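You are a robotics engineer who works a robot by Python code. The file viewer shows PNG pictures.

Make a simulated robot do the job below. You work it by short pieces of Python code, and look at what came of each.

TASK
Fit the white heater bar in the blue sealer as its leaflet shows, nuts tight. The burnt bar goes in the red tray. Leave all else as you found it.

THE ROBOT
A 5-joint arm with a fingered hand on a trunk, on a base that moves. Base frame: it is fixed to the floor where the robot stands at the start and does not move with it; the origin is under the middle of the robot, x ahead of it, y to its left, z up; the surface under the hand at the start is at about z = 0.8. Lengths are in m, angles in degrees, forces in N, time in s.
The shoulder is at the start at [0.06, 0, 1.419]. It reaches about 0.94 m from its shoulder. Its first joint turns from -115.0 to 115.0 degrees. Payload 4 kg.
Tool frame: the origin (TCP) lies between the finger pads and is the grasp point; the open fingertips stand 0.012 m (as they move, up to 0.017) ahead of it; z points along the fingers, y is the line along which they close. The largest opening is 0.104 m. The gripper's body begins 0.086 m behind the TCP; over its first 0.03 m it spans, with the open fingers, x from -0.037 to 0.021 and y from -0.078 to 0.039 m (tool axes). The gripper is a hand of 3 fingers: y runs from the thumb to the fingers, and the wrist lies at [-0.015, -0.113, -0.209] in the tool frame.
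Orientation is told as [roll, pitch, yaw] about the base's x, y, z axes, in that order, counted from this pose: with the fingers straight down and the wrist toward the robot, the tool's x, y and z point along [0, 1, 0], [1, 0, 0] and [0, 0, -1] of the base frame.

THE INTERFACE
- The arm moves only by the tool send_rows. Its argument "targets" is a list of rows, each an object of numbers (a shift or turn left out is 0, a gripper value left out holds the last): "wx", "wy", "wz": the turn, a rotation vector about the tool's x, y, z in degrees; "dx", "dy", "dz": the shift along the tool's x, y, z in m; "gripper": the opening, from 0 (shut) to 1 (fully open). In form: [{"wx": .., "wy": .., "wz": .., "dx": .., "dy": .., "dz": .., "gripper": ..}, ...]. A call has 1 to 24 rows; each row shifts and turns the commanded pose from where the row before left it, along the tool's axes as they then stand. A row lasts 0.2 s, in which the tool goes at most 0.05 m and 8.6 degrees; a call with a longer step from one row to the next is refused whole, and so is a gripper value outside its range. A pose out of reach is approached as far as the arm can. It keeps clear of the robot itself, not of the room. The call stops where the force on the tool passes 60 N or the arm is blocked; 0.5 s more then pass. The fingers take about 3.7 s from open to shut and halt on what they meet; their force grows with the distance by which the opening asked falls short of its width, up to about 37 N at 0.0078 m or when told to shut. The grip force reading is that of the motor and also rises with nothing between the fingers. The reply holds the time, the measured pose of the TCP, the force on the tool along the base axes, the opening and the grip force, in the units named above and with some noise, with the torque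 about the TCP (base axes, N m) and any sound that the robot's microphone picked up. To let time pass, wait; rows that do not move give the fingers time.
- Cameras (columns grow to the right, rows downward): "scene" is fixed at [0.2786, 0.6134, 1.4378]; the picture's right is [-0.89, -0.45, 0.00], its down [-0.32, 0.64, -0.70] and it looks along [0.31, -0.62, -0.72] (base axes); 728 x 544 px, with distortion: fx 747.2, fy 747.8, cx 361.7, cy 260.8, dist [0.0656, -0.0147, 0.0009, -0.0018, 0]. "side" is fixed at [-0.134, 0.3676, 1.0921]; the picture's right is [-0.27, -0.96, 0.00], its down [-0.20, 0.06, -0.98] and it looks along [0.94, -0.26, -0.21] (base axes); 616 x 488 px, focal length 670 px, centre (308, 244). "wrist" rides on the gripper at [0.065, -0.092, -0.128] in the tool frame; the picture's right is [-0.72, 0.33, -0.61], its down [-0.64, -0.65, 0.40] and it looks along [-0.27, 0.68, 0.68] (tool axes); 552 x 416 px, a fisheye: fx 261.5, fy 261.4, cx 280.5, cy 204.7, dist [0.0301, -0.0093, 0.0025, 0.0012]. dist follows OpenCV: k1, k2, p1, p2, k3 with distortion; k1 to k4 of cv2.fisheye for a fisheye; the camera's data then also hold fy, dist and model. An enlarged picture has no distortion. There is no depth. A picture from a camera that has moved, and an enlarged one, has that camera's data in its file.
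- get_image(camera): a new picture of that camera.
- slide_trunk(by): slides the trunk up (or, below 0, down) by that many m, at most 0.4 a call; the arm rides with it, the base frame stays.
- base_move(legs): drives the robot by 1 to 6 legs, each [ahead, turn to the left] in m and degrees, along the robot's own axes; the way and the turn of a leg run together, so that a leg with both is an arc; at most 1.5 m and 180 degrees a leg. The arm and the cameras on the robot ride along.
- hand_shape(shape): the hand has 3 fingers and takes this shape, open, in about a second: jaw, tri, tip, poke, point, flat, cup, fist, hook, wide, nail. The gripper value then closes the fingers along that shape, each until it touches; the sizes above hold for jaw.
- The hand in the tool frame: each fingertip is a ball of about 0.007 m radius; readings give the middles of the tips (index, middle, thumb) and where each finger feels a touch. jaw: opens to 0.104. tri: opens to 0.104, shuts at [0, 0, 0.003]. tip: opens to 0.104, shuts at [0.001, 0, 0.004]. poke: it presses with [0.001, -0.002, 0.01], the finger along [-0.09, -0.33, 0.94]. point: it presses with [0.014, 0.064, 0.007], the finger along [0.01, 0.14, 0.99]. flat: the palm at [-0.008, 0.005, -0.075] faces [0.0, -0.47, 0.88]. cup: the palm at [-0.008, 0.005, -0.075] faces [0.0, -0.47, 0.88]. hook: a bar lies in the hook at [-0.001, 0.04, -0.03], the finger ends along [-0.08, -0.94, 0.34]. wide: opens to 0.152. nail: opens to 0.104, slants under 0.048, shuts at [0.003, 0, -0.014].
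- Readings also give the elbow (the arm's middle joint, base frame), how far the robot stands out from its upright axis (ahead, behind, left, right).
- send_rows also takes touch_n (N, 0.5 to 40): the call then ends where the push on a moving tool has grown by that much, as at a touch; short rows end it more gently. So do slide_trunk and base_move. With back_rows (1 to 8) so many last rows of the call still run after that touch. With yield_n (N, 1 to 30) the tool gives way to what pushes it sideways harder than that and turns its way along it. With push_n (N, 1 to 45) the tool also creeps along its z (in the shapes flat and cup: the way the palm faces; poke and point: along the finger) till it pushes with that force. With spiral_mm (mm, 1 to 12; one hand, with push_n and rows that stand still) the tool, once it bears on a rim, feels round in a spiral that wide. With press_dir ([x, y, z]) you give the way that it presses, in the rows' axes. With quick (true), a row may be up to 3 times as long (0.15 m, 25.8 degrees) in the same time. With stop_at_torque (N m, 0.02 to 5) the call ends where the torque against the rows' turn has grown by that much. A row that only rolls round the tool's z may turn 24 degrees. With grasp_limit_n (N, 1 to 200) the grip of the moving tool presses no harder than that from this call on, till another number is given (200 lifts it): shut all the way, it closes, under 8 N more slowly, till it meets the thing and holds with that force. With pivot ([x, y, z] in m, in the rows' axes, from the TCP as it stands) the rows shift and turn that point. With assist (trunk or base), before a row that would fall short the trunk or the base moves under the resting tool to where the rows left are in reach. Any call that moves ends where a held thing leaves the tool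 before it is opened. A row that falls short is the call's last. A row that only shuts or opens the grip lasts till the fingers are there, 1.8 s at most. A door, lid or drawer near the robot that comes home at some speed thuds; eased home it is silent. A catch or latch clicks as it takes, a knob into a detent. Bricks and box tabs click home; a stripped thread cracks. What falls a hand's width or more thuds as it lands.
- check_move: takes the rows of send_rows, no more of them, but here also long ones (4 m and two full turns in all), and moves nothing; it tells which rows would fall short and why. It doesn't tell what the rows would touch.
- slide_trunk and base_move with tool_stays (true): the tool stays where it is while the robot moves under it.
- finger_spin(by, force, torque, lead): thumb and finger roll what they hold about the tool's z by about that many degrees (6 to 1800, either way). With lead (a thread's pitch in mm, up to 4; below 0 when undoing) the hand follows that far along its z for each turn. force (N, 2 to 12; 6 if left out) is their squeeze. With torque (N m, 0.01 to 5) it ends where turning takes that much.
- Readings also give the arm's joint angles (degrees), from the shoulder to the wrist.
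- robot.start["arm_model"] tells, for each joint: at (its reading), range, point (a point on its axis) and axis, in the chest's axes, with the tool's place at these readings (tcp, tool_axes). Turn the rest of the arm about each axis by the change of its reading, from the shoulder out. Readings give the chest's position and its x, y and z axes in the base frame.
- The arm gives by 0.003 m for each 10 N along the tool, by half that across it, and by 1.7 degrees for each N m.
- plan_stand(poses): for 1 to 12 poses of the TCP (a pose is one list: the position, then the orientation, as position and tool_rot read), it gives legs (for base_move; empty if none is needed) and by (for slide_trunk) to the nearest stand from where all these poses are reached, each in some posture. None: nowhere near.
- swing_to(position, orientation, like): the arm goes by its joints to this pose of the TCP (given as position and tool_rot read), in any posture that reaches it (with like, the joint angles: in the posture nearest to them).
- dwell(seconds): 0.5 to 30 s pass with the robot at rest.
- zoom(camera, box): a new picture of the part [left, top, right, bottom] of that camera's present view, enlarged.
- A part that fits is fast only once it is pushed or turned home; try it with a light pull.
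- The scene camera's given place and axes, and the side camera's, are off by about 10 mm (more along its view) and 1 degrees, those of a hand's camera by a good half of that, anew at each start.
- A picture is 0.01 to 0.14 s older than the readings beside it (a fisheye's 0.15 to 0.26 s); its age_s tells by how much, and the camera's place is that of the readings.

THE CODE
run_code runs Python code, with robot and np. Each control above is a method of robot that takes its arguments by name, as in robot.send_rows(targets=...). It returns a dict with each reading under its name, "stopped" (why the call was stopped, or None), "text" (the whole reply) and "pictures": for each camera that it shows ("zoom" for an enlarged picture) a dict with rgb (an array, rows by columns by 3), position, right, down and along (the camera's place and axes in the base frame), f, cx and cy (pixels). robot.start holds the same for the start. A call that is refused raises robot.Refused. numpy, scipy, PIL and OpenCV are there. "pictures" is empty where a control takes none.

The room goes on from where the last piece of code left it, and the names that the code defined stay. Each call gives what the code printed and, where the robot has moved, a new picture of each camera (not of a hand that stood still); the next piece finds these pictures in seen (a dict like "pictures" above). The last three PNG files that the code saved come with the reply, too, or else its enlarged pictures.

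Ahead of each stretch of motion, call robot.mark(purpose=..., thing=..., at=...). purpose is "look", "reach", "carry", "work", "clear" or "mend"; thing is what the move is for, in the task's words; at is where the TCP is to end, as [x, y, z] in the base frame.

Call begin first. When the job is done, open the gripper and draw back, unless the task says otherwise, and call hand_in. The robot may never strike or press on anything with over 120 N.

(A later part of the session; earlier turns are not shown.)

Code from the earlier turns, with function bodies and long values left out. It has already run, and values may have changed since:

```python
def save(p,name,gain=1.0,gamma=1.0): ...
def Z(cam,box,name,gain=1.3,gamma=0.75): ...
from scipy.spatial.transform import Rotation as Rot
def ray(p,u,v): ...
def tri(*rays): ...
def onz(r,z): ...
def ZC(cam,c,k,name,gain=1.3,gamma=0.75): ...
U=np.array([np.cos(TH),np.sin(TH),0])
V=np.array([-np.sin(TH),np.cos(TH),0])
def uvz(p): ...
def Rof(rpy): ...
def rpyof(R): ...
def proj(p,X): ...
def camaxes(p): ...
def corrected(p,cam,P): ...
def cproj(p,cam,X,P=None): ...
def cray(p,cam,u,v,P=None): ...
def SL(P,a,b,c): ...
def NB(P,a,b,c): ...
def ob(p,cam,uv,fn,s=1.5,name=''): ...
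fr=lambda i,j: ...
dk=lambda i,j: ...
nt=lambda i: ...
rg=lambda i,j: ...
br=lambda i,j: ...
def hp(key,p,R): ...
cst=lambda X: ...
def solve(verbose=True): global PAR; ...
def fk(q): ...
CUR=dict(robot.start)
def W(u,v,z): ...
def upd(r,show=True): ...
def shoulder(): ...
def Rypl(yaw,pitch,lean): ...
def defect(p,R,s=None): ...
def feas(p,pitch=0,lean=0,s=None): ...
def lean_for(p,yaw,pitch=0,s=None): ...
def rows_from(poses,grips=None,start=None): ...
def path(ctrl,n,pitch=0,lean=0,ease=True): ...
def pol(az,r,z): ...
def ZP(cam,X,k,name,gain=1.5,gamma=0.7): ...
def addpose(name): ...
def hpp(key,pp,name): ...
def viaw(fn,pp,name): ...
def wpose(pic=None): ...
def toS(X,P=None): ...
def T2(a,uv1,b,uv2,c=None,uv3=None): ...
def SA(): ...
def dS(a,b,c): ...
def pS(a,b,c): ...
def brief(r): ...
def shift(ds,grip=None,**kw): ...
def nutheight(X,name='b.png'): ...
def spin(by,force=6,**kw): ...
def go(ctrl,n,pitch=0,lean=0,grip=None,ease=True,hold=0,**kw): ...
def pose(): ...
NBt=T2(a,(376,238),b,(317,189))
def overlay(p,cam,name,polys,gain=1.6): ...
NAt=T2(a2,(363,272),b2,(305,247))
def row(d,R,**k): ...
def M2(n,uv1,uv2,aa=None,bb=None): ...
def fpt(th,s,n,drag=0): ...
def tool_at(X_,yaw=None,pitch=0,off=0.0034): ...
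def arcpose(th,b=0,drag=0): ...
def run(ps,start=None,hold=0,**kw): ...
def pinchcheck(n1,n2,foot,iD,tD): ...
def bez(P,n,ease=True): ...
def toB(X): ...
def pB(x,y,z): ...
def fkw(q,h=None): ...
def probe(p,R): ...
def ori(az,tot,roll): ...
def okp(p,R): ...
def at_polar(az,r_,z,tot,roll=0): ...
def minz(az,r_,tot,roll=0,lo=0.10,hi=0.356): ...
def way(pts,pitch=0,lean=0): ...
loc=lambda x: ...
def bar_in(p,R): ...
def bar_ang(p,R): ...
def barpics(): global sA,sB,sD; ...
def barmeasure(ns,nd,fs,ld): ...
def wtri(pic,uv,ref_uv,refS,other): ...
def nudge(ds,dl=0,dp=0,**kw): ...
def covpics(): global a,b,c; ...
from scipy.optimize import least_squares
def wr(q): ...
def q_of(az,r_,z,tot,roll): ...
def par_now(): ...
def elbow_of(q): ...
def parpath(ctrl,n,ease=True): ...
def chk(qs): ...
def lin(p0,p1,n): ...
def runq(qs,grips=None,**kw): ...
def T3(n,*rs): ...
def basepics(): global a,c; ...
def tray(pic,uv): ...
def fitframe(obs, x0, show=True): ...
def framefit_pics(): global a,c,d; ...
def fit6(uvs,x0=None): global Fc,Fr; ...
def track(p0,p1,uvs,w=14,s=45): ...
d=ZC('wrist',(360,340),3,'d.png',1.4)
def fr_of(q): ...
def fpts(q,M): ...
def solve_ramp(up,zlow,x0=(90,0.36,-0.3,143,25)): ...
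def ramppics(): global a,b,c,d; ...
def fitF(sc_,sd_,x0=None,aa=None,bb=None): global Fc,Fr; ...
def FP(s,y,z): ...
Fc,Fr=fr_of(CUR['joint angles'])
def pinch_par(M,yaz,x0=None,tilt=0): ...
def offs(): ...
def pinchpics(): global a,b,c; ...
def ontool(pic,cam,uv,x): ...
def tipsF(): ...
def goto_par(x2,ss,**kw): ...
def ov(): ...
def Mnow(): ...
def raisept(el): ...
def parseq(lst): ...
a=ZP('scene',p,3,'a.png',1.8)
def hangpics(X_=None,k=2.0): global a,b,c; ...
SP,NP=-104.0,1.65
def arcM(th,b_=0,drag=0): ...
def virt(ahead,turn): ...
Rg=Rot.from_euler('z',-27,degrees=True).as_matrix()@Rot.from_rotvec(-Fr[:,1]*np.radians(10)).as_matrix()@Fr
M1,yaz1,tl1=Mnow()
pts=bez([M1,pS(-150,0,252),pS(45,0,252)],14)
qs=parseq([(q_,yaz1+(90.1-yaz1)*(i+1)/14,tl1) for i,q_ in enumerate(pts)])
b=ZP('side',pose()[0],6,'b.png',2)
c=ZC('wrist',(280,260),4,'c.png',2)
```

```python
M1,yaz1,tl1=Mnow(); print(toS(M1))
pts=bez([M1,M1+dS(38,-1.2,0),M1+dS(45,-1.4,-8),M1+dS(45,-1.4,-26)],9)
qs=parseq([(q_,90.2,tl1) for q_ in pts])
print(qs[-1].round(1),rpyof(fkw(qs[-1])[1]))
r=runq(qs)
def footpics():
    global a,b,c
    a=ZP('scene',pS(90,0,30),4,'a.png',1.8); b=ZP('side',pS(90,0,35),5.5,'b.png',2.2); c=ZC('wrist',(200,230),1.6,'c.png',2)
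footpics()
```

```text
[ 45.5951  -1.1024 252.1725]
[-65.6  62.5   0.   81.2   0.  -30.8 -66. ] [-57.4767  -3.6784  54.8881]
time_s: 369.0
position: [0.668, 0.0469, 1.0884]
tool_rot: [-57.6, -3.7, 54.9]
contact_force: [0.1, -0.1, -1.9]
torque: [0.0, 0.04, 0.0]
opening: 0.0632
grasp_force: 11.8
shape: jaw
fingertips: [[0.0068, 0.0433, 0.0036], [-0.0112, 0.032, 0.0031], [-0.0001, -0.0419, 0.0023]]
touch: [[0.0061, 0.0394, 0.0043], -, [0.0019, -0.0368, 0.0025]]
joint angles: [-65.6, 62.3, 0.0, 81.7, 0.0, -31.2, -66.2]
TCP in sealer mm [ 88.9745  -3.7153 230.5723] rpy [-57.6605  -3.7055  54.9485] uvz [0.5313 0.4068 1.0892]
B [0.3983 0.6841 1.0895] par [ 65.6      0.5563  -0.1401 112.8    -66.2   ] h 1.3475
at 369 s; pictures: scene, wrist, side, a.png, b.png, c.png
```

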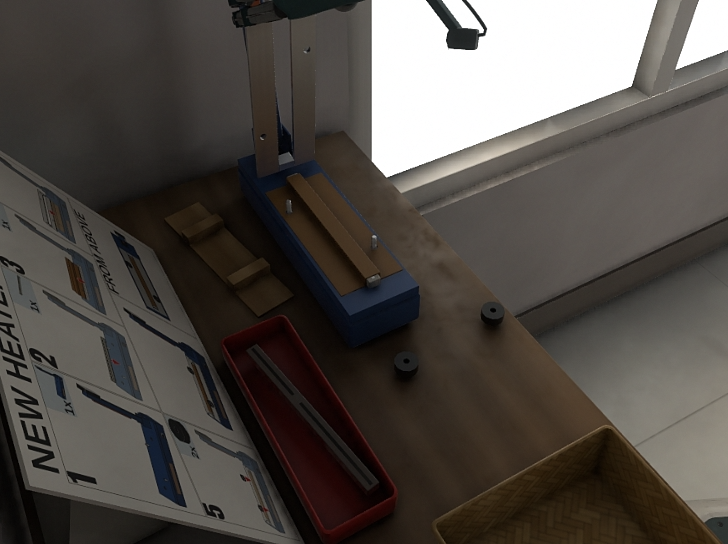

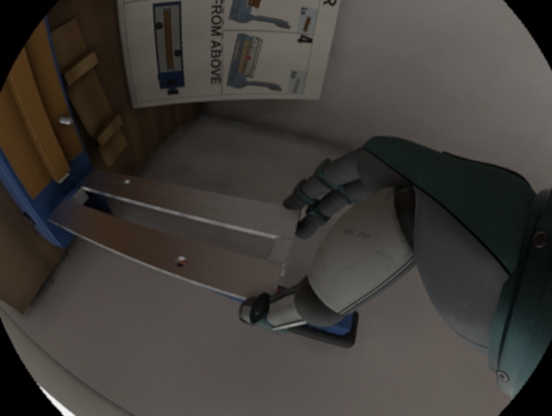

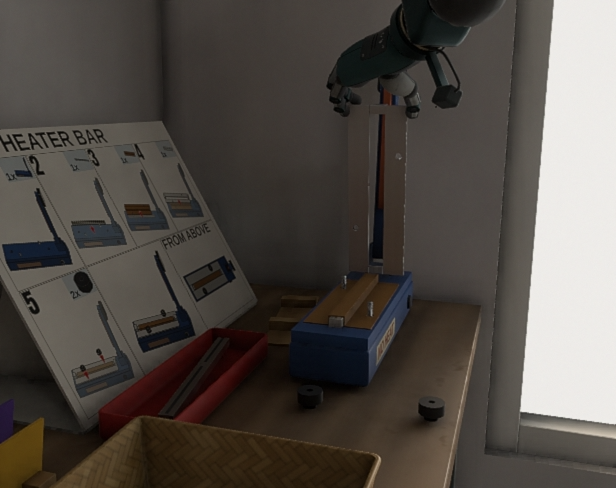

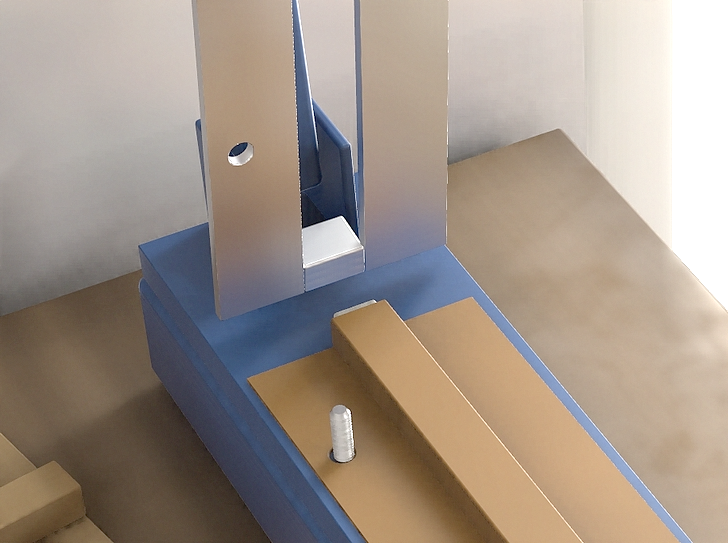

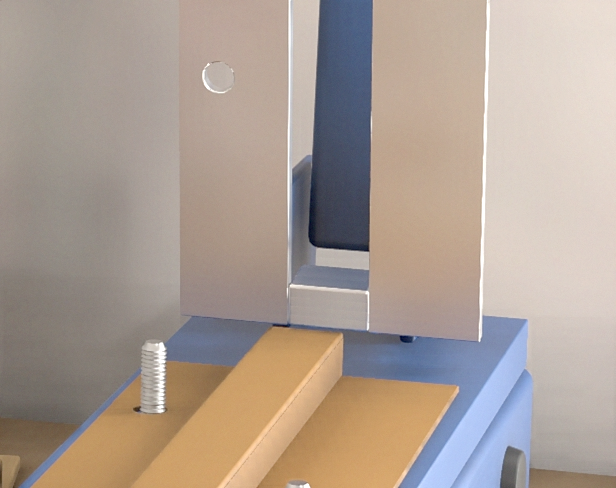

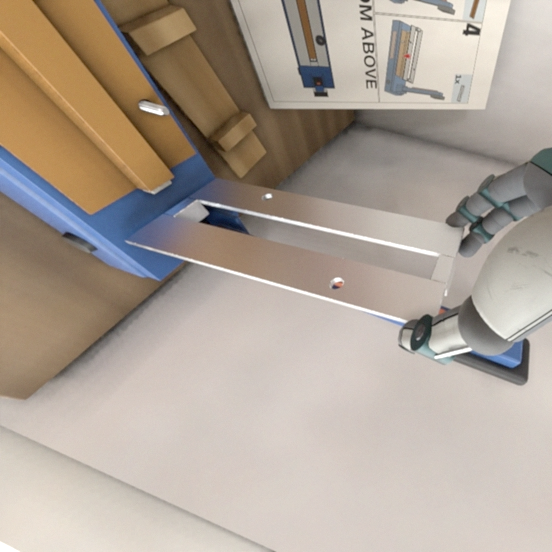

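```python
f1=M2('foot +b',(221,321),(181,316)); f2=M2('foot -b',(446,244),(478,341)); hb=M2('hole B',(241,153),(218,77))
print('bar end',toS(onz(cray(a,'scene',355,305),pS(0,0,9.5)[2])))
for th in (0,2,5,7,10,14,17,25,40,60,84): print(th,'foot',fpt(th,113.5,0).round(1),'holeB',fpt(th,50,1.6).round(1),'holeA',fpt(th,-50,0).round(1),'block inner',fpt(th,102.5,0).round(1),'M',fpt(th,SP,NP).round(1))
M1,yaz1,tl1=Mnow(); print(toS(M1),yaz1,tl1,offs())
```

```text
foot +b [115.14  37.49   7.9 ] [0.1, 0.1]
foot -b [114.44 -37.85   8.06] [0.1, 0.1]
hole B [106.89  27.4   71.36] [0.2, 0.2]
bar end [100.1789  -0.1437   9.5   ]
0 foot [113.5   2.3] holeB [50.   3.9] holeA [-50.    2.3] block inner [102.5   2.3] M [-104.    4.]
2 foot [113.5   1.6] holeB [50.1  5.5] holeA [-49.9   7.3] block inner [102.5   2. ] M [-103.8   10.9]
5 foot [113.3   0.7] holeB [50.2  7.8] holeA [-49.6  14.9] block inner [102.4   1.6] M [-103.2   21.3]
7 foot [113.1   0. ] holeB [50.3  9.3] holeA [-49.2  19.9] block inner [102.2   1.3] M [-102.6   28.1]
10 foot [112.7   0. ] holeB [50.4 12.6] holeA [-48.4  28.4] block inner [101.8   1.9] M [-101.3   39.4]
14 foot [111.8   0. ] holeB [50.6 16.9] holeA [-46.9  39.6] block inner [101.1   2.7] M [-98.9  54.2]
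17 foot [110.9   0. ] holeB [50.7 20.1] holeA [-45.4  47.8] block inner [100.4   3.2] M [-96.6  65.2]
25 foot [111.   0.] holeB [54.1 28.3] holeA [-37.2  69.1] block inner [101.    4.6] M [-85.5  93.4]
40 foot [111.   0.] holeB [63.3 42. ] holeA [-14.3 105.1] block inner [102.5   7.1] M [-54.6 141.1]
60 foot [111.   0.] holeB [80.6 55.8] holeA [ 29.2 141.6] block inner [105.5   9.5] M [  3.6 189.2]
84 foot [111.   0.] holeB [105.9  63.3] holeA [ 93.9 162.6] block inner [109.8  10.9] M [ 89.9 216.5]
[ 89.9896  -4.0223 226.9824] 90.22193569433556 -0.007545526239051985 [ 0.0006  0.001  -0.0009]
at 369 s; pictures: none, as the robot has not moved
```

```python
SP=-104.5
oK=M1-pS(89.1,-0.9,224.5); print(toS(pS(0,0,0)+oK))
lst=[(M1+dS(-1,0.3,-3),90.3,tl1),(M1+dS(-2.5,0.6,-6.3),90.3,tl1),(arcM(82.6,0,-1)+oK+dS(0,0,-0.2),90.3,tl1)]
ths=[81.3,79,76,72.5,68.5,64,59.5,55,50.5,46,41.5,37,33,29.5,27,26]
for th in ths:
    f=(th-26)/(83-26); lst.append((arcM(th,0,-0.8)+oK*(0.5+0.5*f)+dS(0,0,-0.3*f),90.3,tl1))
qs=parseq(lst)
r=runq(qs)
def seatpics():
    global a,b,c
    a=ZP('scene',pS(20,0,25),3,'a.png',1.8); b=ZP('side',pS(0,0,30),4,'b.png',2.2); c=ZC('wrist',(235,270),1.8,'c.png',2)
seatpics()
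```

```text
[ 0.8896 -3.1223  2.4824]
time_s: 373.1
position: [0.5262, 0.141, 0.9601]
tool_rot: [-35.8, -2.5, 53.6]
contact_force: [0.1, 0.2, 0.2]
torque: [-0.01, -0.01, -0.04]
opening: 0.0655
grasp_force: 12.1
shape: jaw
fingertips: [[0.0069, 0.0437, 0.0039], [-0.0112, 0.032, 0.0031], [0.0009, -0.0421, 0.003]]
touch: [[0.0069, 0.0388, 0.0046], -, [0.0012, -0.0366, 0.0028]]
joint angles: [-74.9, 65.1, 0.0, 95.1, 0.0, -31.9, -48.1]
TCP in sealer mm [-81.2315  -2.3805 102.1503] rpy [-35.7906  -2.5261  53.6524] uvz [0.3611 0.4079 0.9608]
B [0.2428 0.6154 0.9609] par [ 74.9      0.4786  -0.2119 128.3    -48.1   ] h 1.3475
at 373 s; pictures: scene, wrist, side, a.png, b.png, c.png
```

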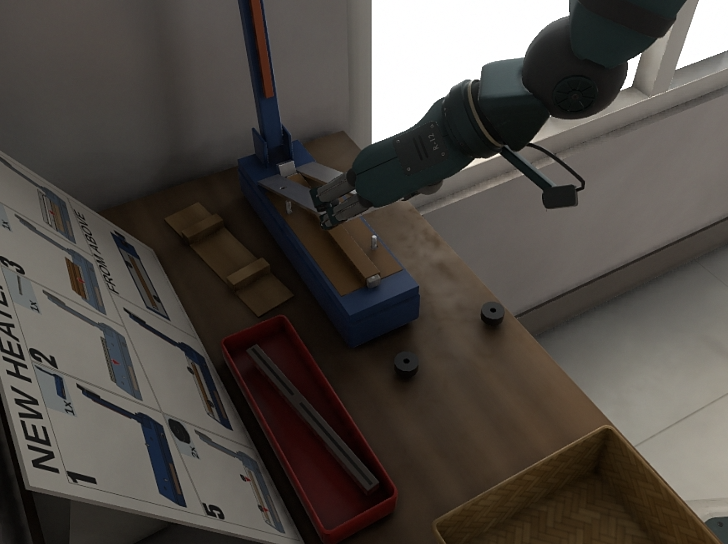

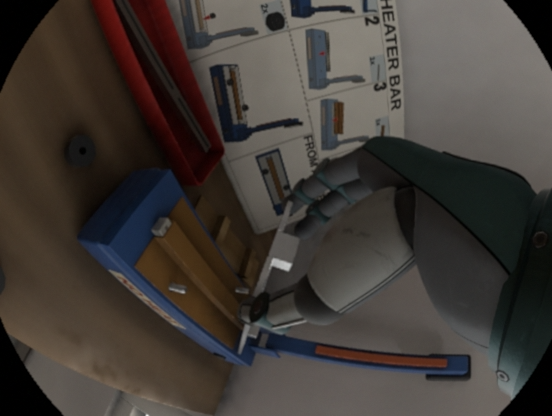

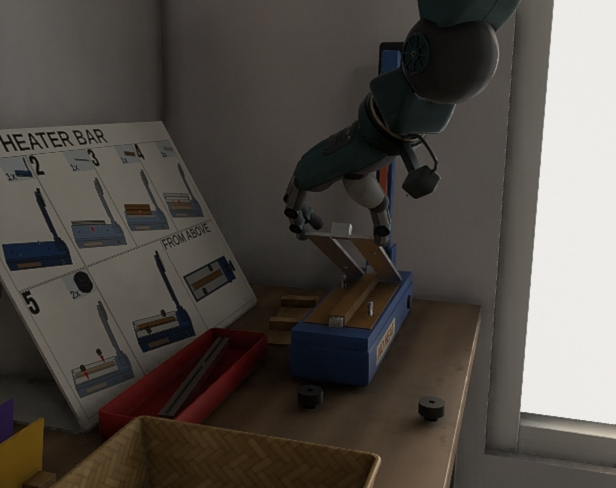

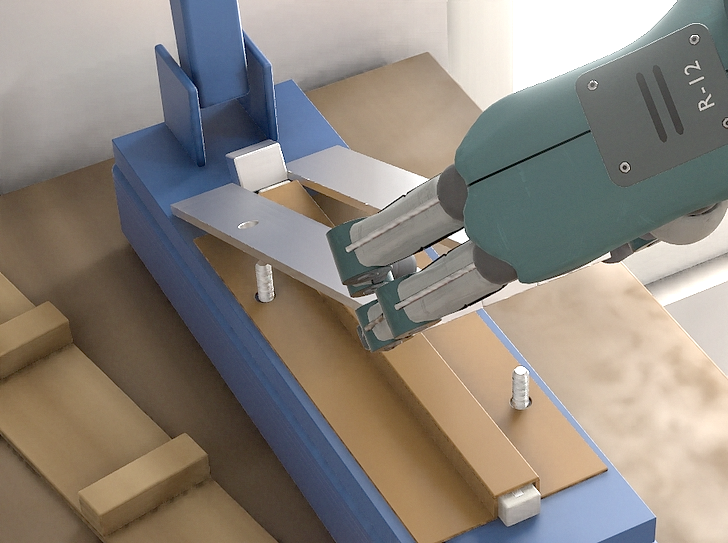

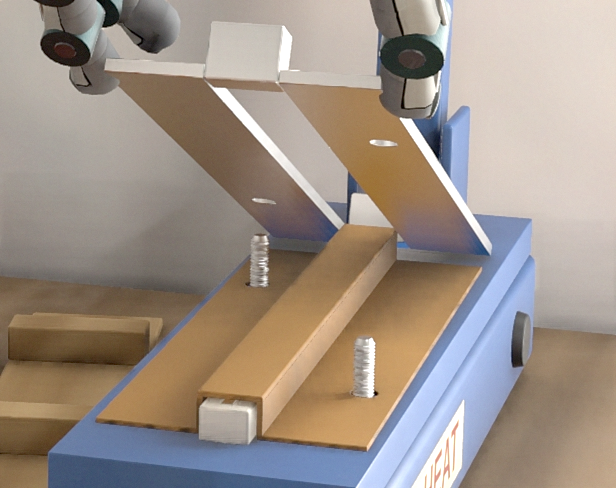

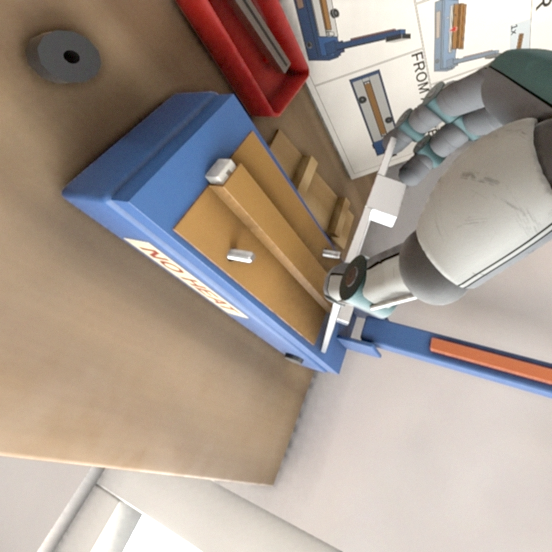

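```python
Rg=Rot.from_rotvec(-Fr[:,1]*np.radians(58)).as_matrix()@Fr
fitF([((171,204),(-113.5,37.75,-3.3)),((338,145),(-113.5,-37.75,-3.3)),((248,225),(-50,28,-3.3))],
     [((264,201),(-50,28,0)),((383,143),(50,-28,0)),((107,59),(113.5,37.75,-3.3)),((487,254),(-113.5,-37.75,0)),((205,77),(113.5,10,0)),((279,82),(113.5,-10,0))],x0=np.r_[pS(10,0,50),Rot.from_matrix(Rg).as_rotvec()])
def frep():
    print('foot',toS(FP(-113.5,37.75,0)).round(1),toS(FP(-113.5,-37.75,0)).round(1),'holeB',toS(FP(-50,28,0)).round(1),'holeA',toS(FP(50,-28,0)).round(1),'near',toS(FP(113.5,0,0)).round(1),'th',np.degrees(np.arcsin(Fr[2,0])).round(2))
frep(); M1,yaz1,tl1=Mnow(); print(toS(M1),yaz1,tl1,toS(FP(104.5,0,-1.65)))
b=ZP('side',pose()[0],6,'b.png',2); c=ZC('wrist',(280,260),3.5,'c.png',2)
```

```text
res [0.58 0.46 0.29 0.57 0.45 0.26 0.91 0.13 0.24]
centre uvz [0.454  0.4106 0.9082] axes z [ 0.427  0.005 -0.904] y az 90.87
TCP in frame mm [106.5  -1.   -7.8] tool z in frame [-0.876 -0.006  0.482]
tips [array([104.5,  43. ,  -2.6]), array([ 97. ,  30. , -18.1]), array([106. , -43. ,  -2.9])]
foot [113.8  39.5   1.3] [114.8 -36.    1. ] holeB [56.5 28.9 28.4] holeA [-33.1 -28.6  70.9] near [-90.9  -1.5  98.1] th 25.29
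[-81.9812  -1.8086  99.1879] 90.36281883182444 -0.008951356675309803 [-82.0781  -1.3328  95.7681]
at 373 s; pictures: b.png, c.png
```

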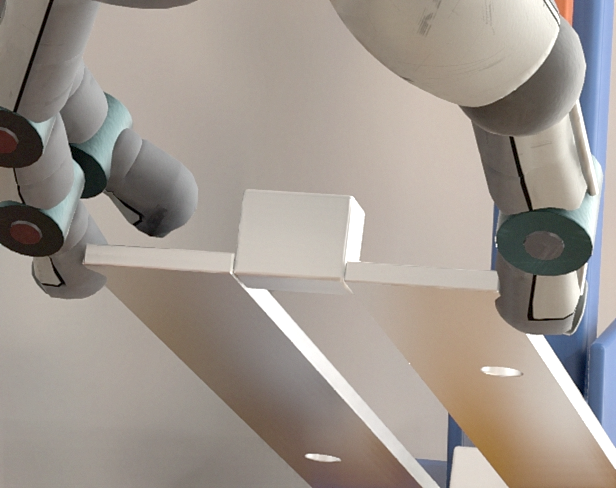

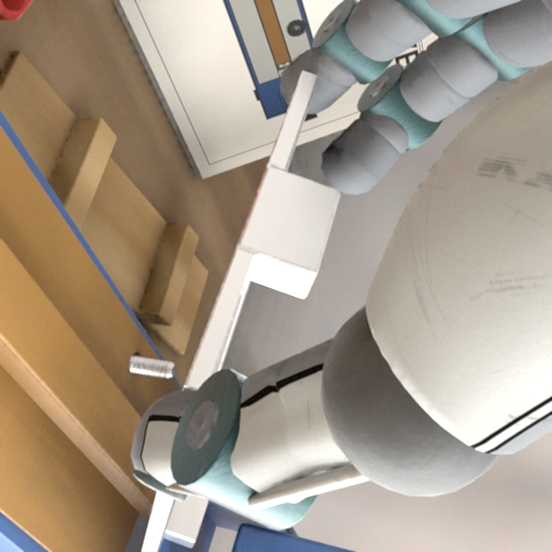

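```python
oK=dS(0,-0.4,2.8)
lst=[(arcM(24,-0.9,-2.4)+oK,90.1,tl1),(arcM(22,-0.4,-1.2)+oK,89.8,tl1),(arcM(20,0,-0.2)+oK,89.55,tl1),(arcM(19,0,0)+oK,89.5,tl1)]
r=runq(parseq(lst))
def farpics():
    global a,b,d
    a=ZP('scene',pS(75,0,12),6,'a.png',1.8); b=ZP('side',pS(70,0,15),8,'b.png',2.2); d=ZP('side',pS(-75,0,40),5,'d.png',2.2)
farpics()
```

```text
time_s: 374.4
position: [0.5171, 0.1503, 0.9355]
tool_rot: [-32.9, -2.3, 52.6]
contact_force: [0.3, 1.1, -1.3]
torque: [0.01, -0.03, 0.02]
opening: 0.0655
grasp_force: 12.4
shape: jaw
fingertips: [[0.0069, 0.0437, 0.0039], [-0.0112, 0.032, 0.0031], [0.0009, -0.0421, 0.003]]
touch: [[0.0072, 0.0385, 0.0042], -, [0.0011, -0.0377, 0.0026]]
joint angles: [-75.8, 67.9, 0.0, 93.4, 0.0, -31.2, -45.3]
TCP in sealer mm [-94.3722  -0.017   77.6754] rpy [-32.9553  -2.359   52.663 ] uvz [0.3479 0.4102 0.9363]
B [0.2297 0.612  0.9365] par [ 75.8      0.4774  -0.2308 130.1    -45.3   ] h 1.3475
at 374 s; pictures: scene, wrist, side, a.png, b.png, d.png
```

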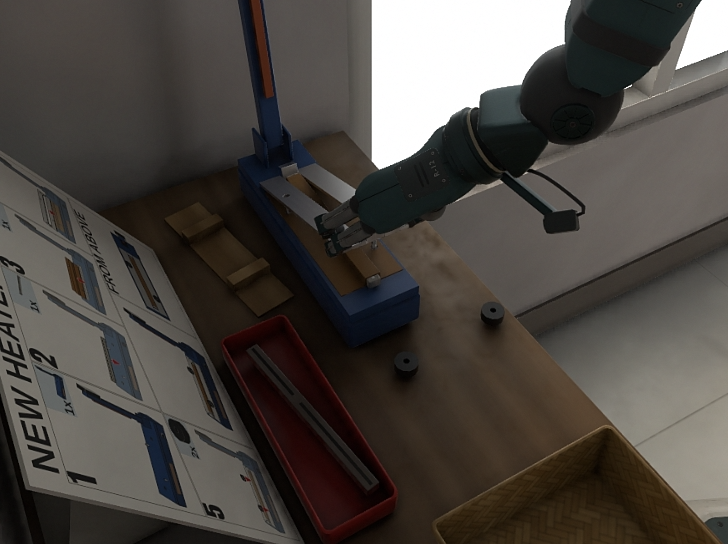

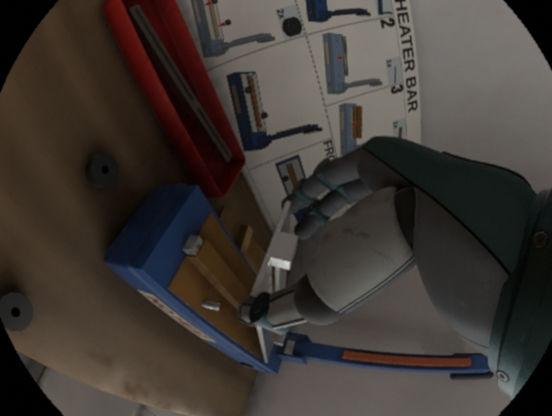

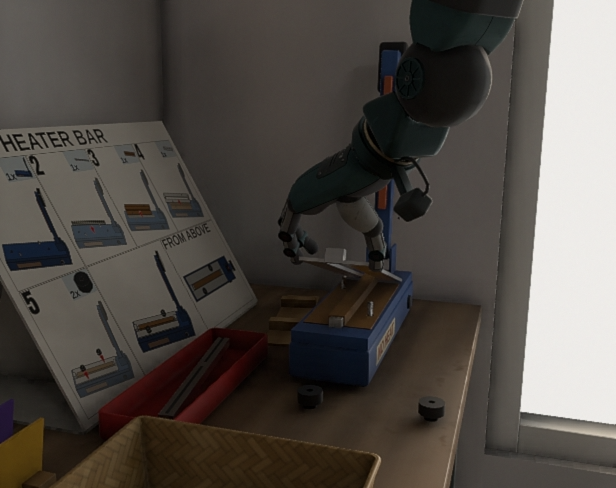

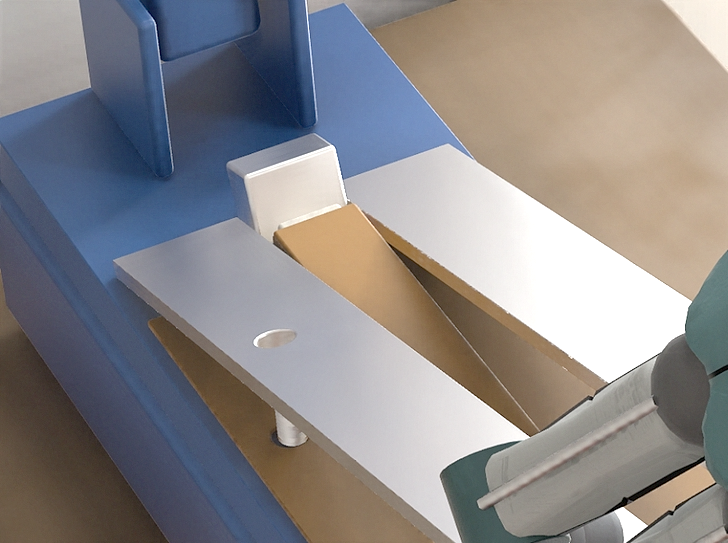

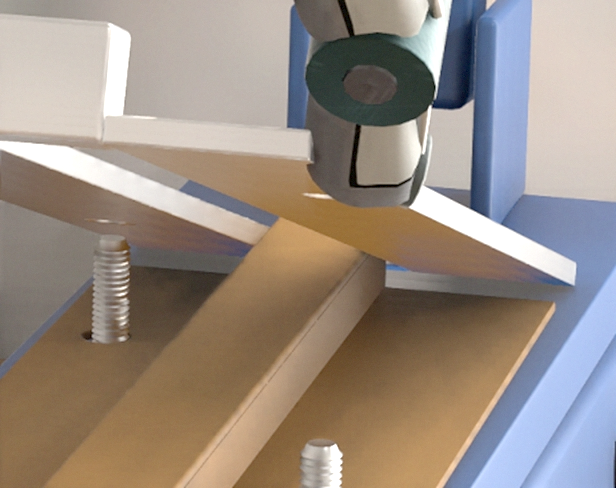

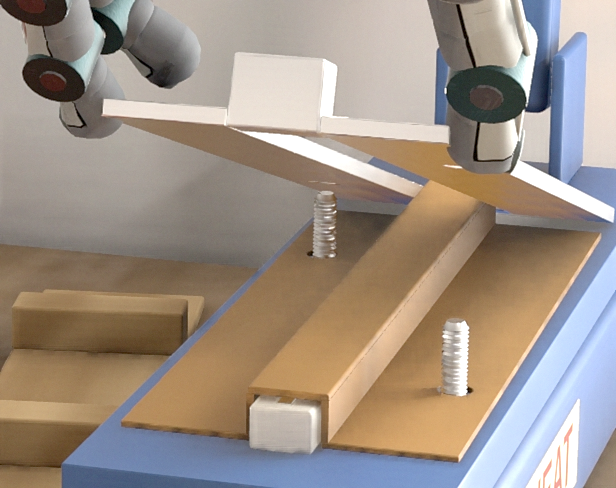

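```python
def fitG(obs):
    global Fc,Fr
    Fc,Fr=fitframe([(cray(pic,cam,*uv),m) for pic,cam,uv,m in obs],np.r_[Fc,Rot.from_matrix(Fr).as_rotvec()]); frep(); tipsF()
    M1,yaz1,tl_=Mnow(); print('kin M',toS(M1),yaz1,'true M',toS(FP(104.5,0,-1.65)))
fitG([(a,'scene',(113,260),(-113.5,37.75,-3.3)),(a,'scene',(448,143),(-113.5,-37.75,-3.3)),(a,'scene',(275,338),(-50,28,-3.3)),
      (b,'side',(576,262),(-113.5,-37.75,-3.3)),(b,'side',(108,222),(-50,28,0)),(d,'side',(103,100),(113.5,37.75,-3.3)),(d,'side',(225,124),(113.5,10,0)),(d,'side',(320,131),(113.5,-10,0))])
M2('foot -b top',(448,143),(576,262))
```

```text
res [0.19 0.1  0.28 0.08 0.47 0.11 0.31 0.37]
foot [111.4  38.4   0.6] [111.3 -37.1   1. ] holeB [51.2 28.8 20.9] holeA [-43.6 -26.9  53. ] near [-103.8    1.3   73. ] th 18.56
tips in frame [array([105.1,  42.8,  -2.4]), array([ 95.1,  29.7, -16.3]), array([106.3, -43.2,  -2.1])]
kin M [-95.7051   0.2013  74.7365] 89.51917251644575 true M [-94.7513   1.2338  71.7323]
foot -b top [112.16 -37.09   4.17] [0.0, 0.0]
at 374 s; pictures: none, as the robot has not moved
```

```python
oK=dS(-0.7,-0.9,2.8)
lst=[(arcM(th,0,0.3)+oK,89.6,tl1) for th in (18,16.8,15.5,14,12.3,10.6,9.2,8.5)]
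r=runq(parseq(lst))
farpics(); c=ZC('wrist',(250,280),3,'c.png',2)
```

```text
time_s: 376.4
position: [0.5099, 0.1537, 0.8979]
tool_rot: [-32.3, -2.6, 52.6]
contact_force: [-1.1, -1.1, -0.2]
torque: [-0.03, -0.02, 0.03]
opening: 0.0659
grasp_force: 11.5
shape: jaw
fingertips: [[0.0057, 0.043, 0.0042], [-0.0112, 0.032, 0.0031], [-0.0003, -0.0423, 0.0036]]
touch: [[0.006, 0.0394, 0.0042], -, [0.0015, -0.0377, 0.0029]]
joint angles: [-76.2, 73.3, 0.0, 90.2, 0.0, -33.2, -44.5]
TCP in sealer mm [-102.2456   -1.1772   40.0889] rpy [-32.3667  -2.5802  52.6062] uvz [0.3401 0.409  0.8987]
B [0.2232 0.6074 0.899 ] par [ 76.2      0.4721  -0.2676 130.3    -44.5   ] h 1.3475
at 376 s; pictures: scene, wrist, side, b.png, d.png, c.png
```

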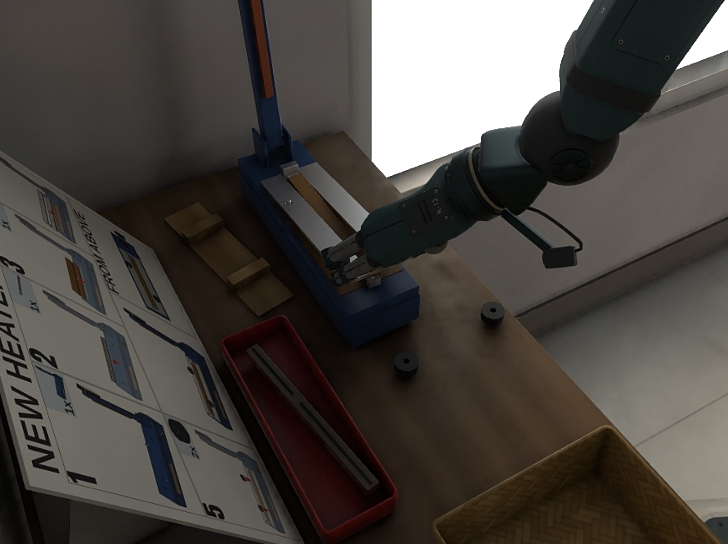

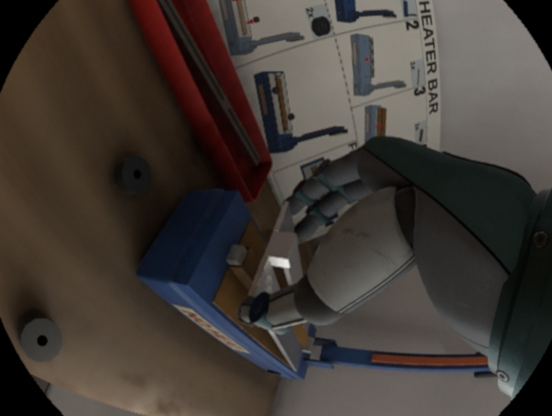

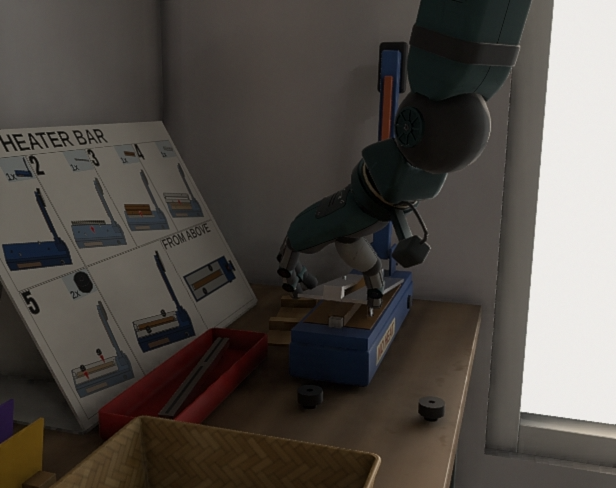

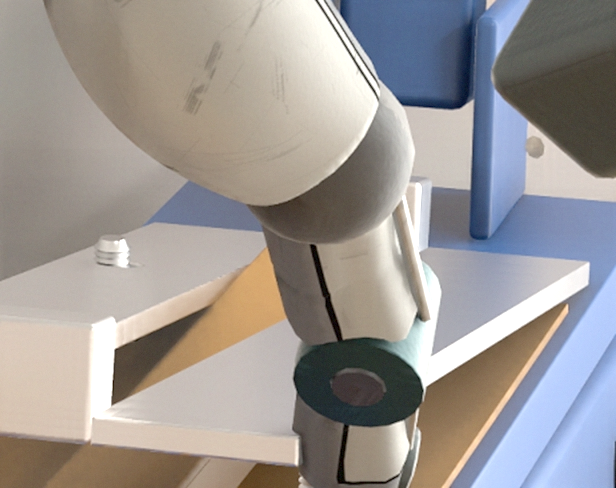

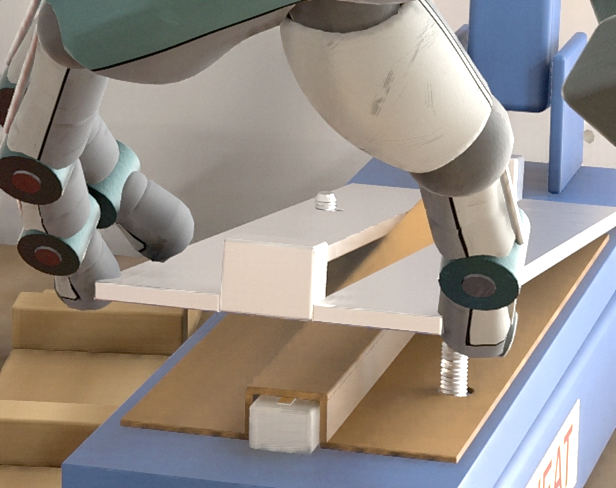

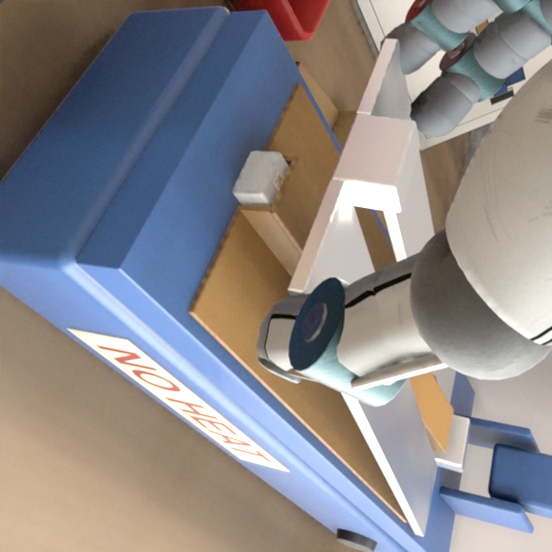

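```python
save(a,'a.png',1.8,0.7)
```

```text
at 376 s; pictures: a.png
```

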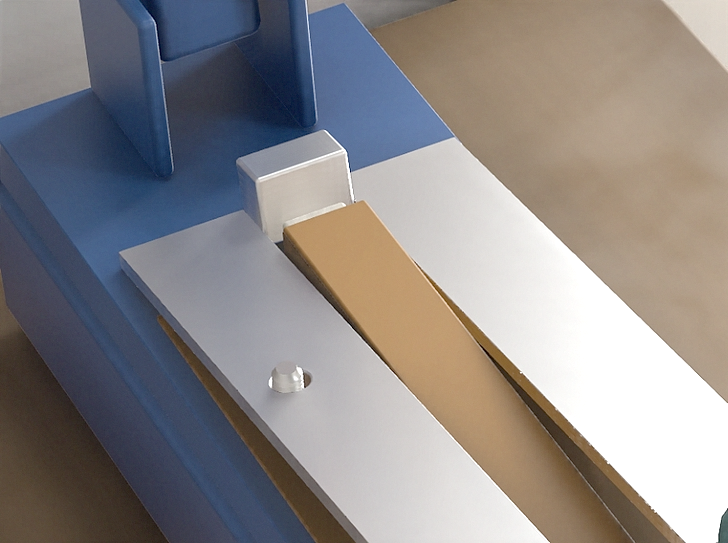

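```python
fitG([(a,'scene',(119,252),(-113.5,37.75,-3.3)),(a,'scene',(455,137),(-113.5,-37.75,-3.3)),(a,'scene',(290,382),(-50,28,-3.3)),
      (b,'side',(590,262),(-113.5,-37.75,-3.3)),(d,'side',(96,282),(113.5,37.75,-3.3)),(d,'side',(219,310),(113.5,10,0)),(d,'side',(313,319),(113.5,-10,0))])
```

```text
res [0.1  0.15 0.19 0.01 0.06 0.2  0.31]
foot [113.5  36.3   0.8] [113.  -39.2   0.7] holeB [50.6 26.9 10.2] holeA [-48.6 -28.4  25. ] near [-111.3    0.    34.5] th 8.54
tips in frame [array([104.6,  42.2,  -2.3]), array([ 93.2,  29.9, -13.6]), array([105.2, -43.3,  -2.1])]
kin M [-103.3976   -1.3654   37.1435] 89.41058818386236 true M [-102.1105   -0.0331   34.7615]
at 376 s; pictures: none, as the robot has not moved
```

```python
oK=dS(-0.9,-0.9,2.5)
lst=[(arcM(th,0,0.1)+oK,y_,tl1) for th,y_ in ((7.8,89.75),(6.8,89.8),(5.8,89.8),(4.6,89.8),(3.4,89.8),(2.4,89.8),(1.7,89.8),(1.3,89.8))]
r=runq(parseq(lst),touch_n=3)
farpics()
```

```text
time_s: 378.7
position: [0.5083, 0.1547, 0.8726]
tool_rot: [-32.8, -2.6, 53.1]
contact_force: [1.4, -0.4, -0.8]
torque: [0.04, -0.05, -0.07]
opening: 0.0643
grasp_force: 11.5
shape: jaw
fingertips: [[0.0057, 0.043, 0.0042], [-0.0112, 0.032, 0.0031], [-0.0003, -0.0423, 0.0036]]
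touch: [[0.0062, 0.0391, 0.0045], [-0.0069, 0.031, 0.0112], [0.0005, -0.037, 0.0034]]
joint angles: [-76.4, 77.5, 0.0, 86.8, 0.0, -34.2, -45.0]
TCP in sealer mm [-104.0315   -1.103    13.8339] rpy [-32.7991  -2.5508  53.1133] uvz [0.3383 0.4091 0.8724]
B [0.2215 0.6071 0.8726] par [ 76.4      0.4712  -0.2942 130.1    -45.    ] h 1.3475
at 379 s; pictures: scene, wrist, side, a.png, b.png, d.png
```

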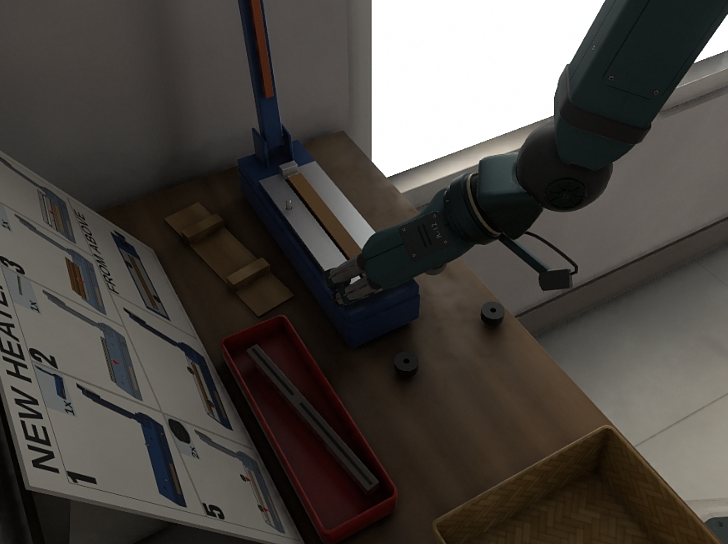

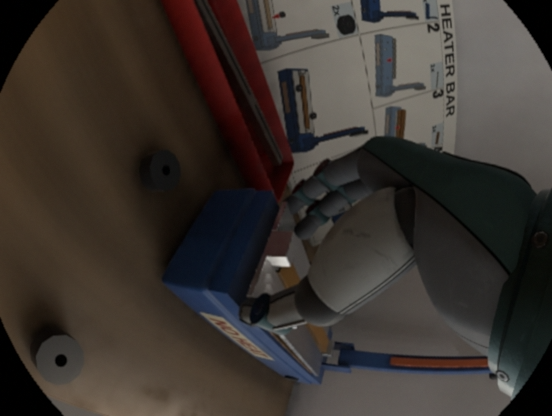

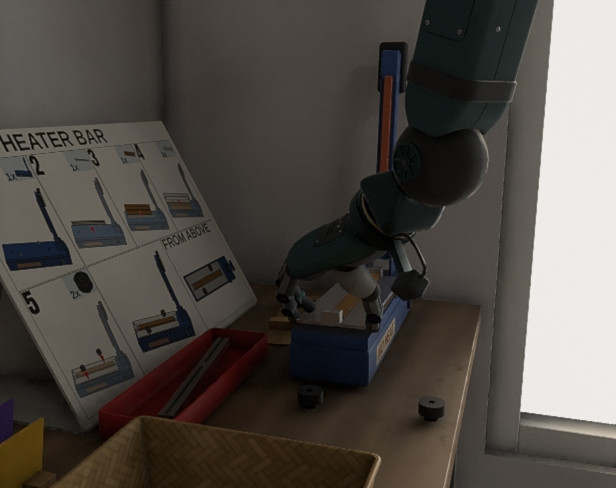

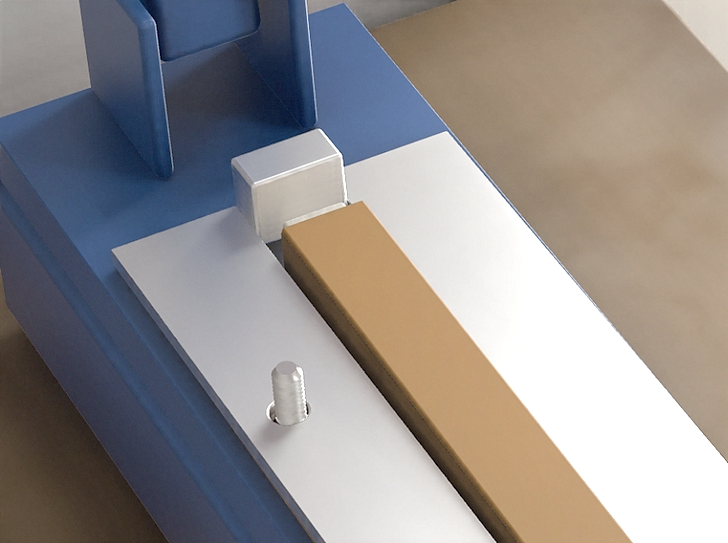

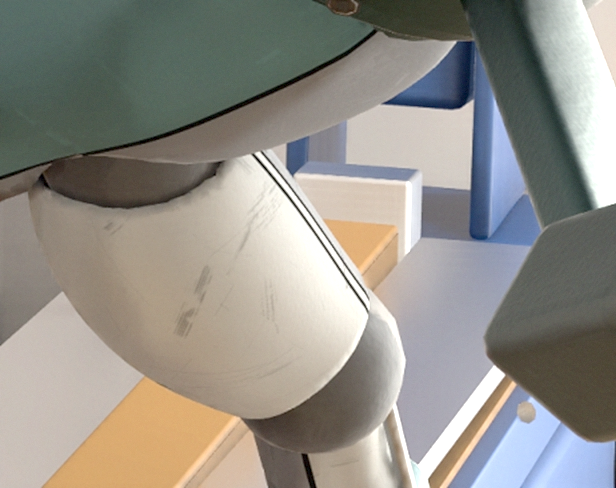

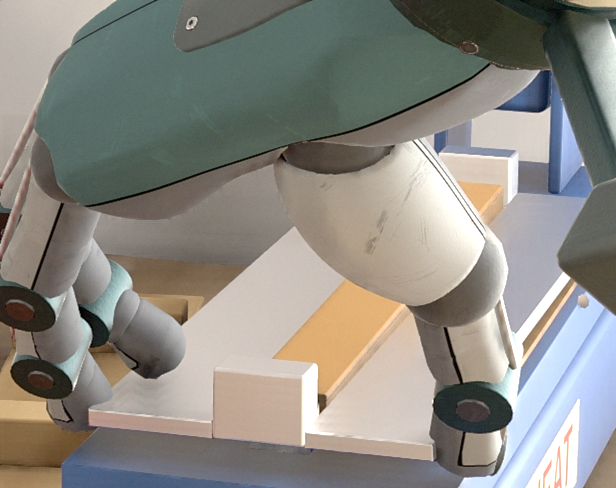

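```python
robot.mark(purpose="clear", thing="metal frame", at=[float(x) for x in W(0.218,0.376,0.905)])
r=brief(robot.send_rows(targets=[{'gripper':0.86}],grasp_limit_n=7))
def vert_par(P,x0=None,lean=0,pitch=0):
    R=feas(P,pitch,lean)
    def res(x):
        p_,R_=fkw(q_of(*x)); return np.r_[(p_-P)*1000,(R_[:,2]-R[:,2])[:2]*200]
    return least_squares(res,par_now() if x0 is None else x0,x_scale=[1,0.01,0.01,1,1],diff_step=1e-4).x
p0=par_now(); xe=vert_par(W(0.218,0.376,0.905),np.r_[p0[:3],143,-2]); print(xe)
qs=parpath([p0+[0.3,-0.005,0.05,0,0],(p0+xe)/2+[0,0,0.06,0,0],xe],11)
print([toS(fkw(q)[0]).round(0) for q in qs])
r=runq(qs)
a=ZP('scene',pS(0,0,10),3.4,'a.png',1.6); b=ZP('side',pS(0,0,10),5,'b.png',2)
```

```text
time_s: 379.9
position: [0.5087, 0.156, 0.8713]
tool_rot: [-32.7, -2.4, 53.3]
contact_force: [0.6, 0.1, 0.2]
mean force: [-0.11, -0.35, -0.33]
torque: [-0.01, 0.04, 0.01]
opening: 0.0888
grasp_force: 0.0
shape: jaw
fingertips: [[0.0059, 0.0513, 0.0043], [-0.011, 0.0511, 0.0043], [0.0003, -0.0529, 0.0029]]
joint angles: [-76.5, 77.5, 0.0, 86.7, 0.0, -34.0, -45.0]
TCP in sealer mm [-104.5646   -0.3098   13.9281] rpy [-32.7263  -2.382   53.2291] uvz [0.3377 0.4099 0.8725]
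[ 81.3086   0.4185  -0.2332 142.9939   0.0071]
min rows 5.3
[array([-107.,   -1.,   27.]), array([-117.,   -4.,   45.]), array([-131.,   -7.,   58.]), array([-144.,  -11.,   63.]), array([-158.,  -14.,   66.]), array([-171.,  -18.,   66.]), array([-184.,  -21.,   64.]), array([-197.,  -25.,   61.]), array([-210.,  -29.,   55.]), array([-219.,  -32.,   50.]), array([-224.,  -34.,   46.])]
time_s: 382.6
position: [0.3894, 0.1938, 0.9014]
tool_rot: [0.0, 0.3, 23.5]
contact_force: [-0.1, -0.6, 0.3]
torque: [0.0, 0.02, -0.02]
opening: 0.0886
grasp_force: 0.1
shape: jaw
fingertips: [[0.0059, 0.0513, 0.0043], [-0.011, 0.0511, 0.0043], [0.0003, -0.0529, 0.0029]]
joint angles: [-81.3, 65.0, 0.0, 105.5, 0.0, -27.1, 0.0]
TCP in sealer mm [-224.027   -33.6912   43.7005] rpy [-0.0105  0.2969 23.5497] uvz [0.2183 0.3763 0.9023]
B [0.1257 0.5282 0.9024] par [ 81.3      0.4186  -0.2339 143.4      0.    ] h 1.3475
at 383 s; pictures: scene, wrist, side, a.png, b.png
```

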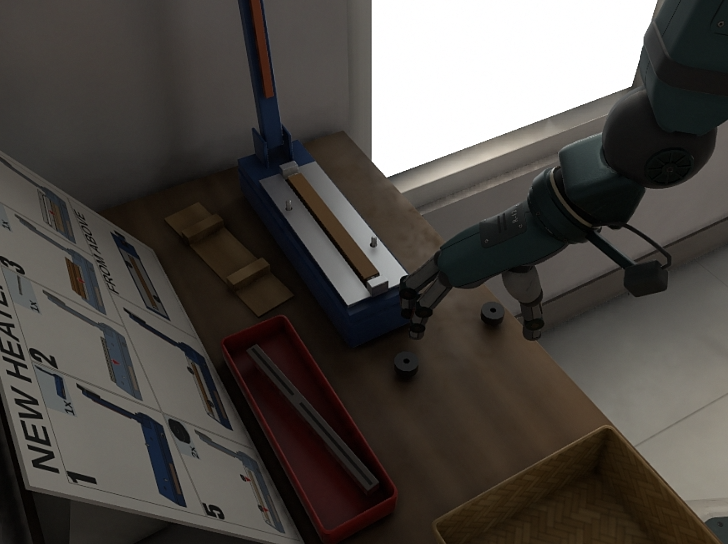

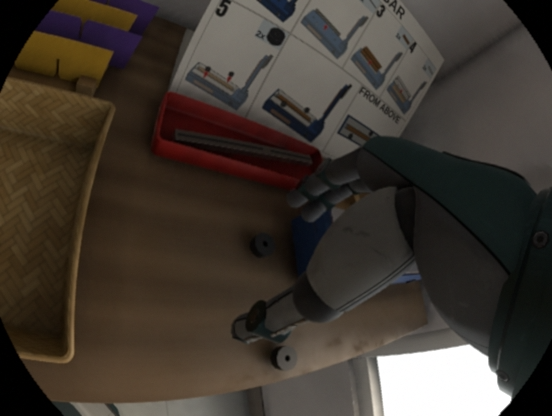

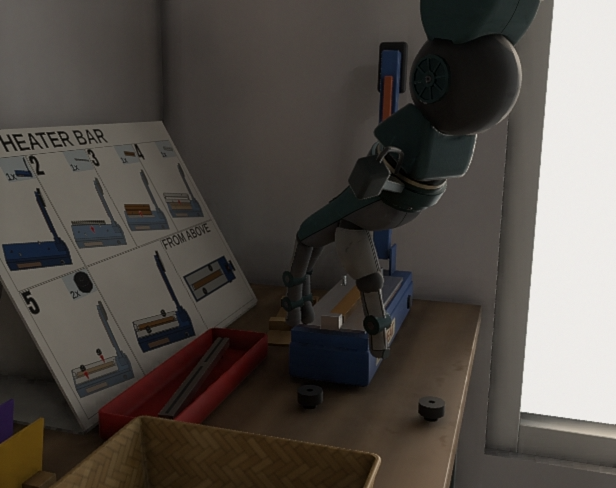

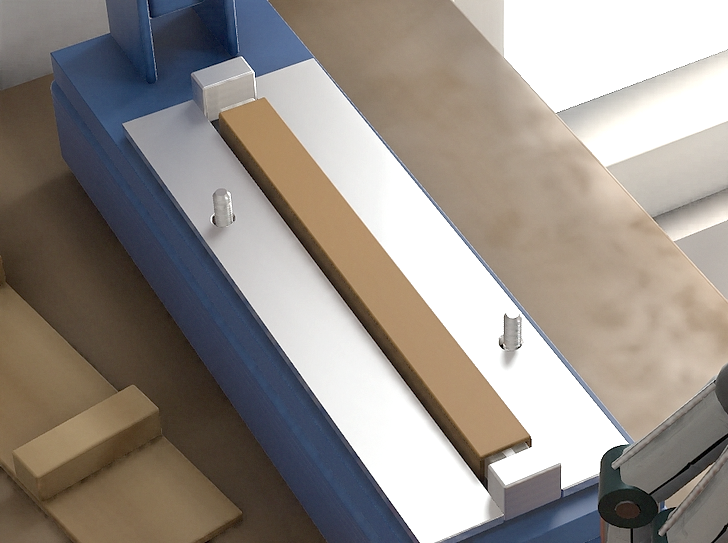

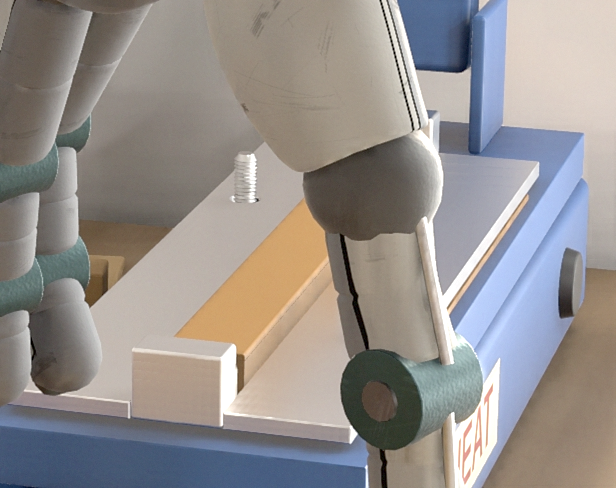

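```python
M2('far -b',(315,59),(539,163)); M2('holeB',(222,218),(245,200)); M2('block',(504,487),(132,349)); M2('block',(561,463),(222,356))
print(uvz(NAt[0]),uvz(NBt[0]))
robot.mark(purpose="reach", thing="nut", at=[float(x) for x in NBt[0]])
r=brief(robot.base_move(legs=[[0.32,27]]))
print(CUR['robot x, y, heading'],uvz(shoulder()))
r=brief(robot.hand_shape(shape='tip'))
a=ZP('scene',W(0.275,0.36,0.82),4,'a.png',1.8); b=ZP('side',W(0.275,0.36,0.84),3.2,'b.png',2); d=ZC('side',(370,285),6,'d.png',2)
```

```text
far -b [112.8  -38.23   5.6 ] [0.2, 0.2]
holeB [51.31 28.23  5.4 ] [0.2, 0.2]
block [-112.79   11.15   17.41] [0.0, 0.0]
block [-113.17   -8.54   17.97] [0.1, 0.1]
[0.2809 0.2964 0.8178] [0.2683 0.4147 0.818 ]
time_s: 384.9
position: [0.4861, 0.183, 0.9043]
tool_rot: [-0.1, 0.4, 50.8]
contact_force: [0.7, -0.3, -0.2]
torque: [-0.02, -0.02, 0.01]
opening: 0.0886
grasp_force: 0.0
shape: jaw
fingertips: [[0.0059, 0.0513, 0.0043], [-0.011, 0.0511, 0.0043], [0.0003, -0.0529, 0.0029]]
joint angles: [-81.2, 64.8, 0.0, 105.6, 0.0, -27.1, -0.1]
TCP in sealer mm [-137.0766   10.3464   44.3955] rpy [-0.0976  0.3204 50.7524] uvz [0.3052 0.4205 0.903 ]
[0.1103, -0.2087, -30.5] [ 0.2655 -0.1099  1.3457]
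time_s: 385.8
position: [0.4863, 0.183, 0.9043]
tool_rot: [-0.1, 0.4, 50.8]
contact_force: [-0.1, -1.0, 0.5]
torque: [0.01, -0.01, -0.01]
opening: 0.0993
grasp_force: 0.1
shape: tip
fingertips: [[-0.0001, 0.058, 0.0022], [-0.0084, -0.0024, -0.0426], [0.0004, -0.059, 0.0023]]
joint angles: [-81.2, 64.8, 0.0, 105.6, 0.0, -27.1, -0.1]
TCP in sealer mm [-136.8931   10.3921   44.3362] rpy [-0.0823  0.3215 50.7529] uvz [0.3054 0.4205 0.9029]
at 386 s; pictures: scene, wrist, side, a.png, b.png, d.png
```

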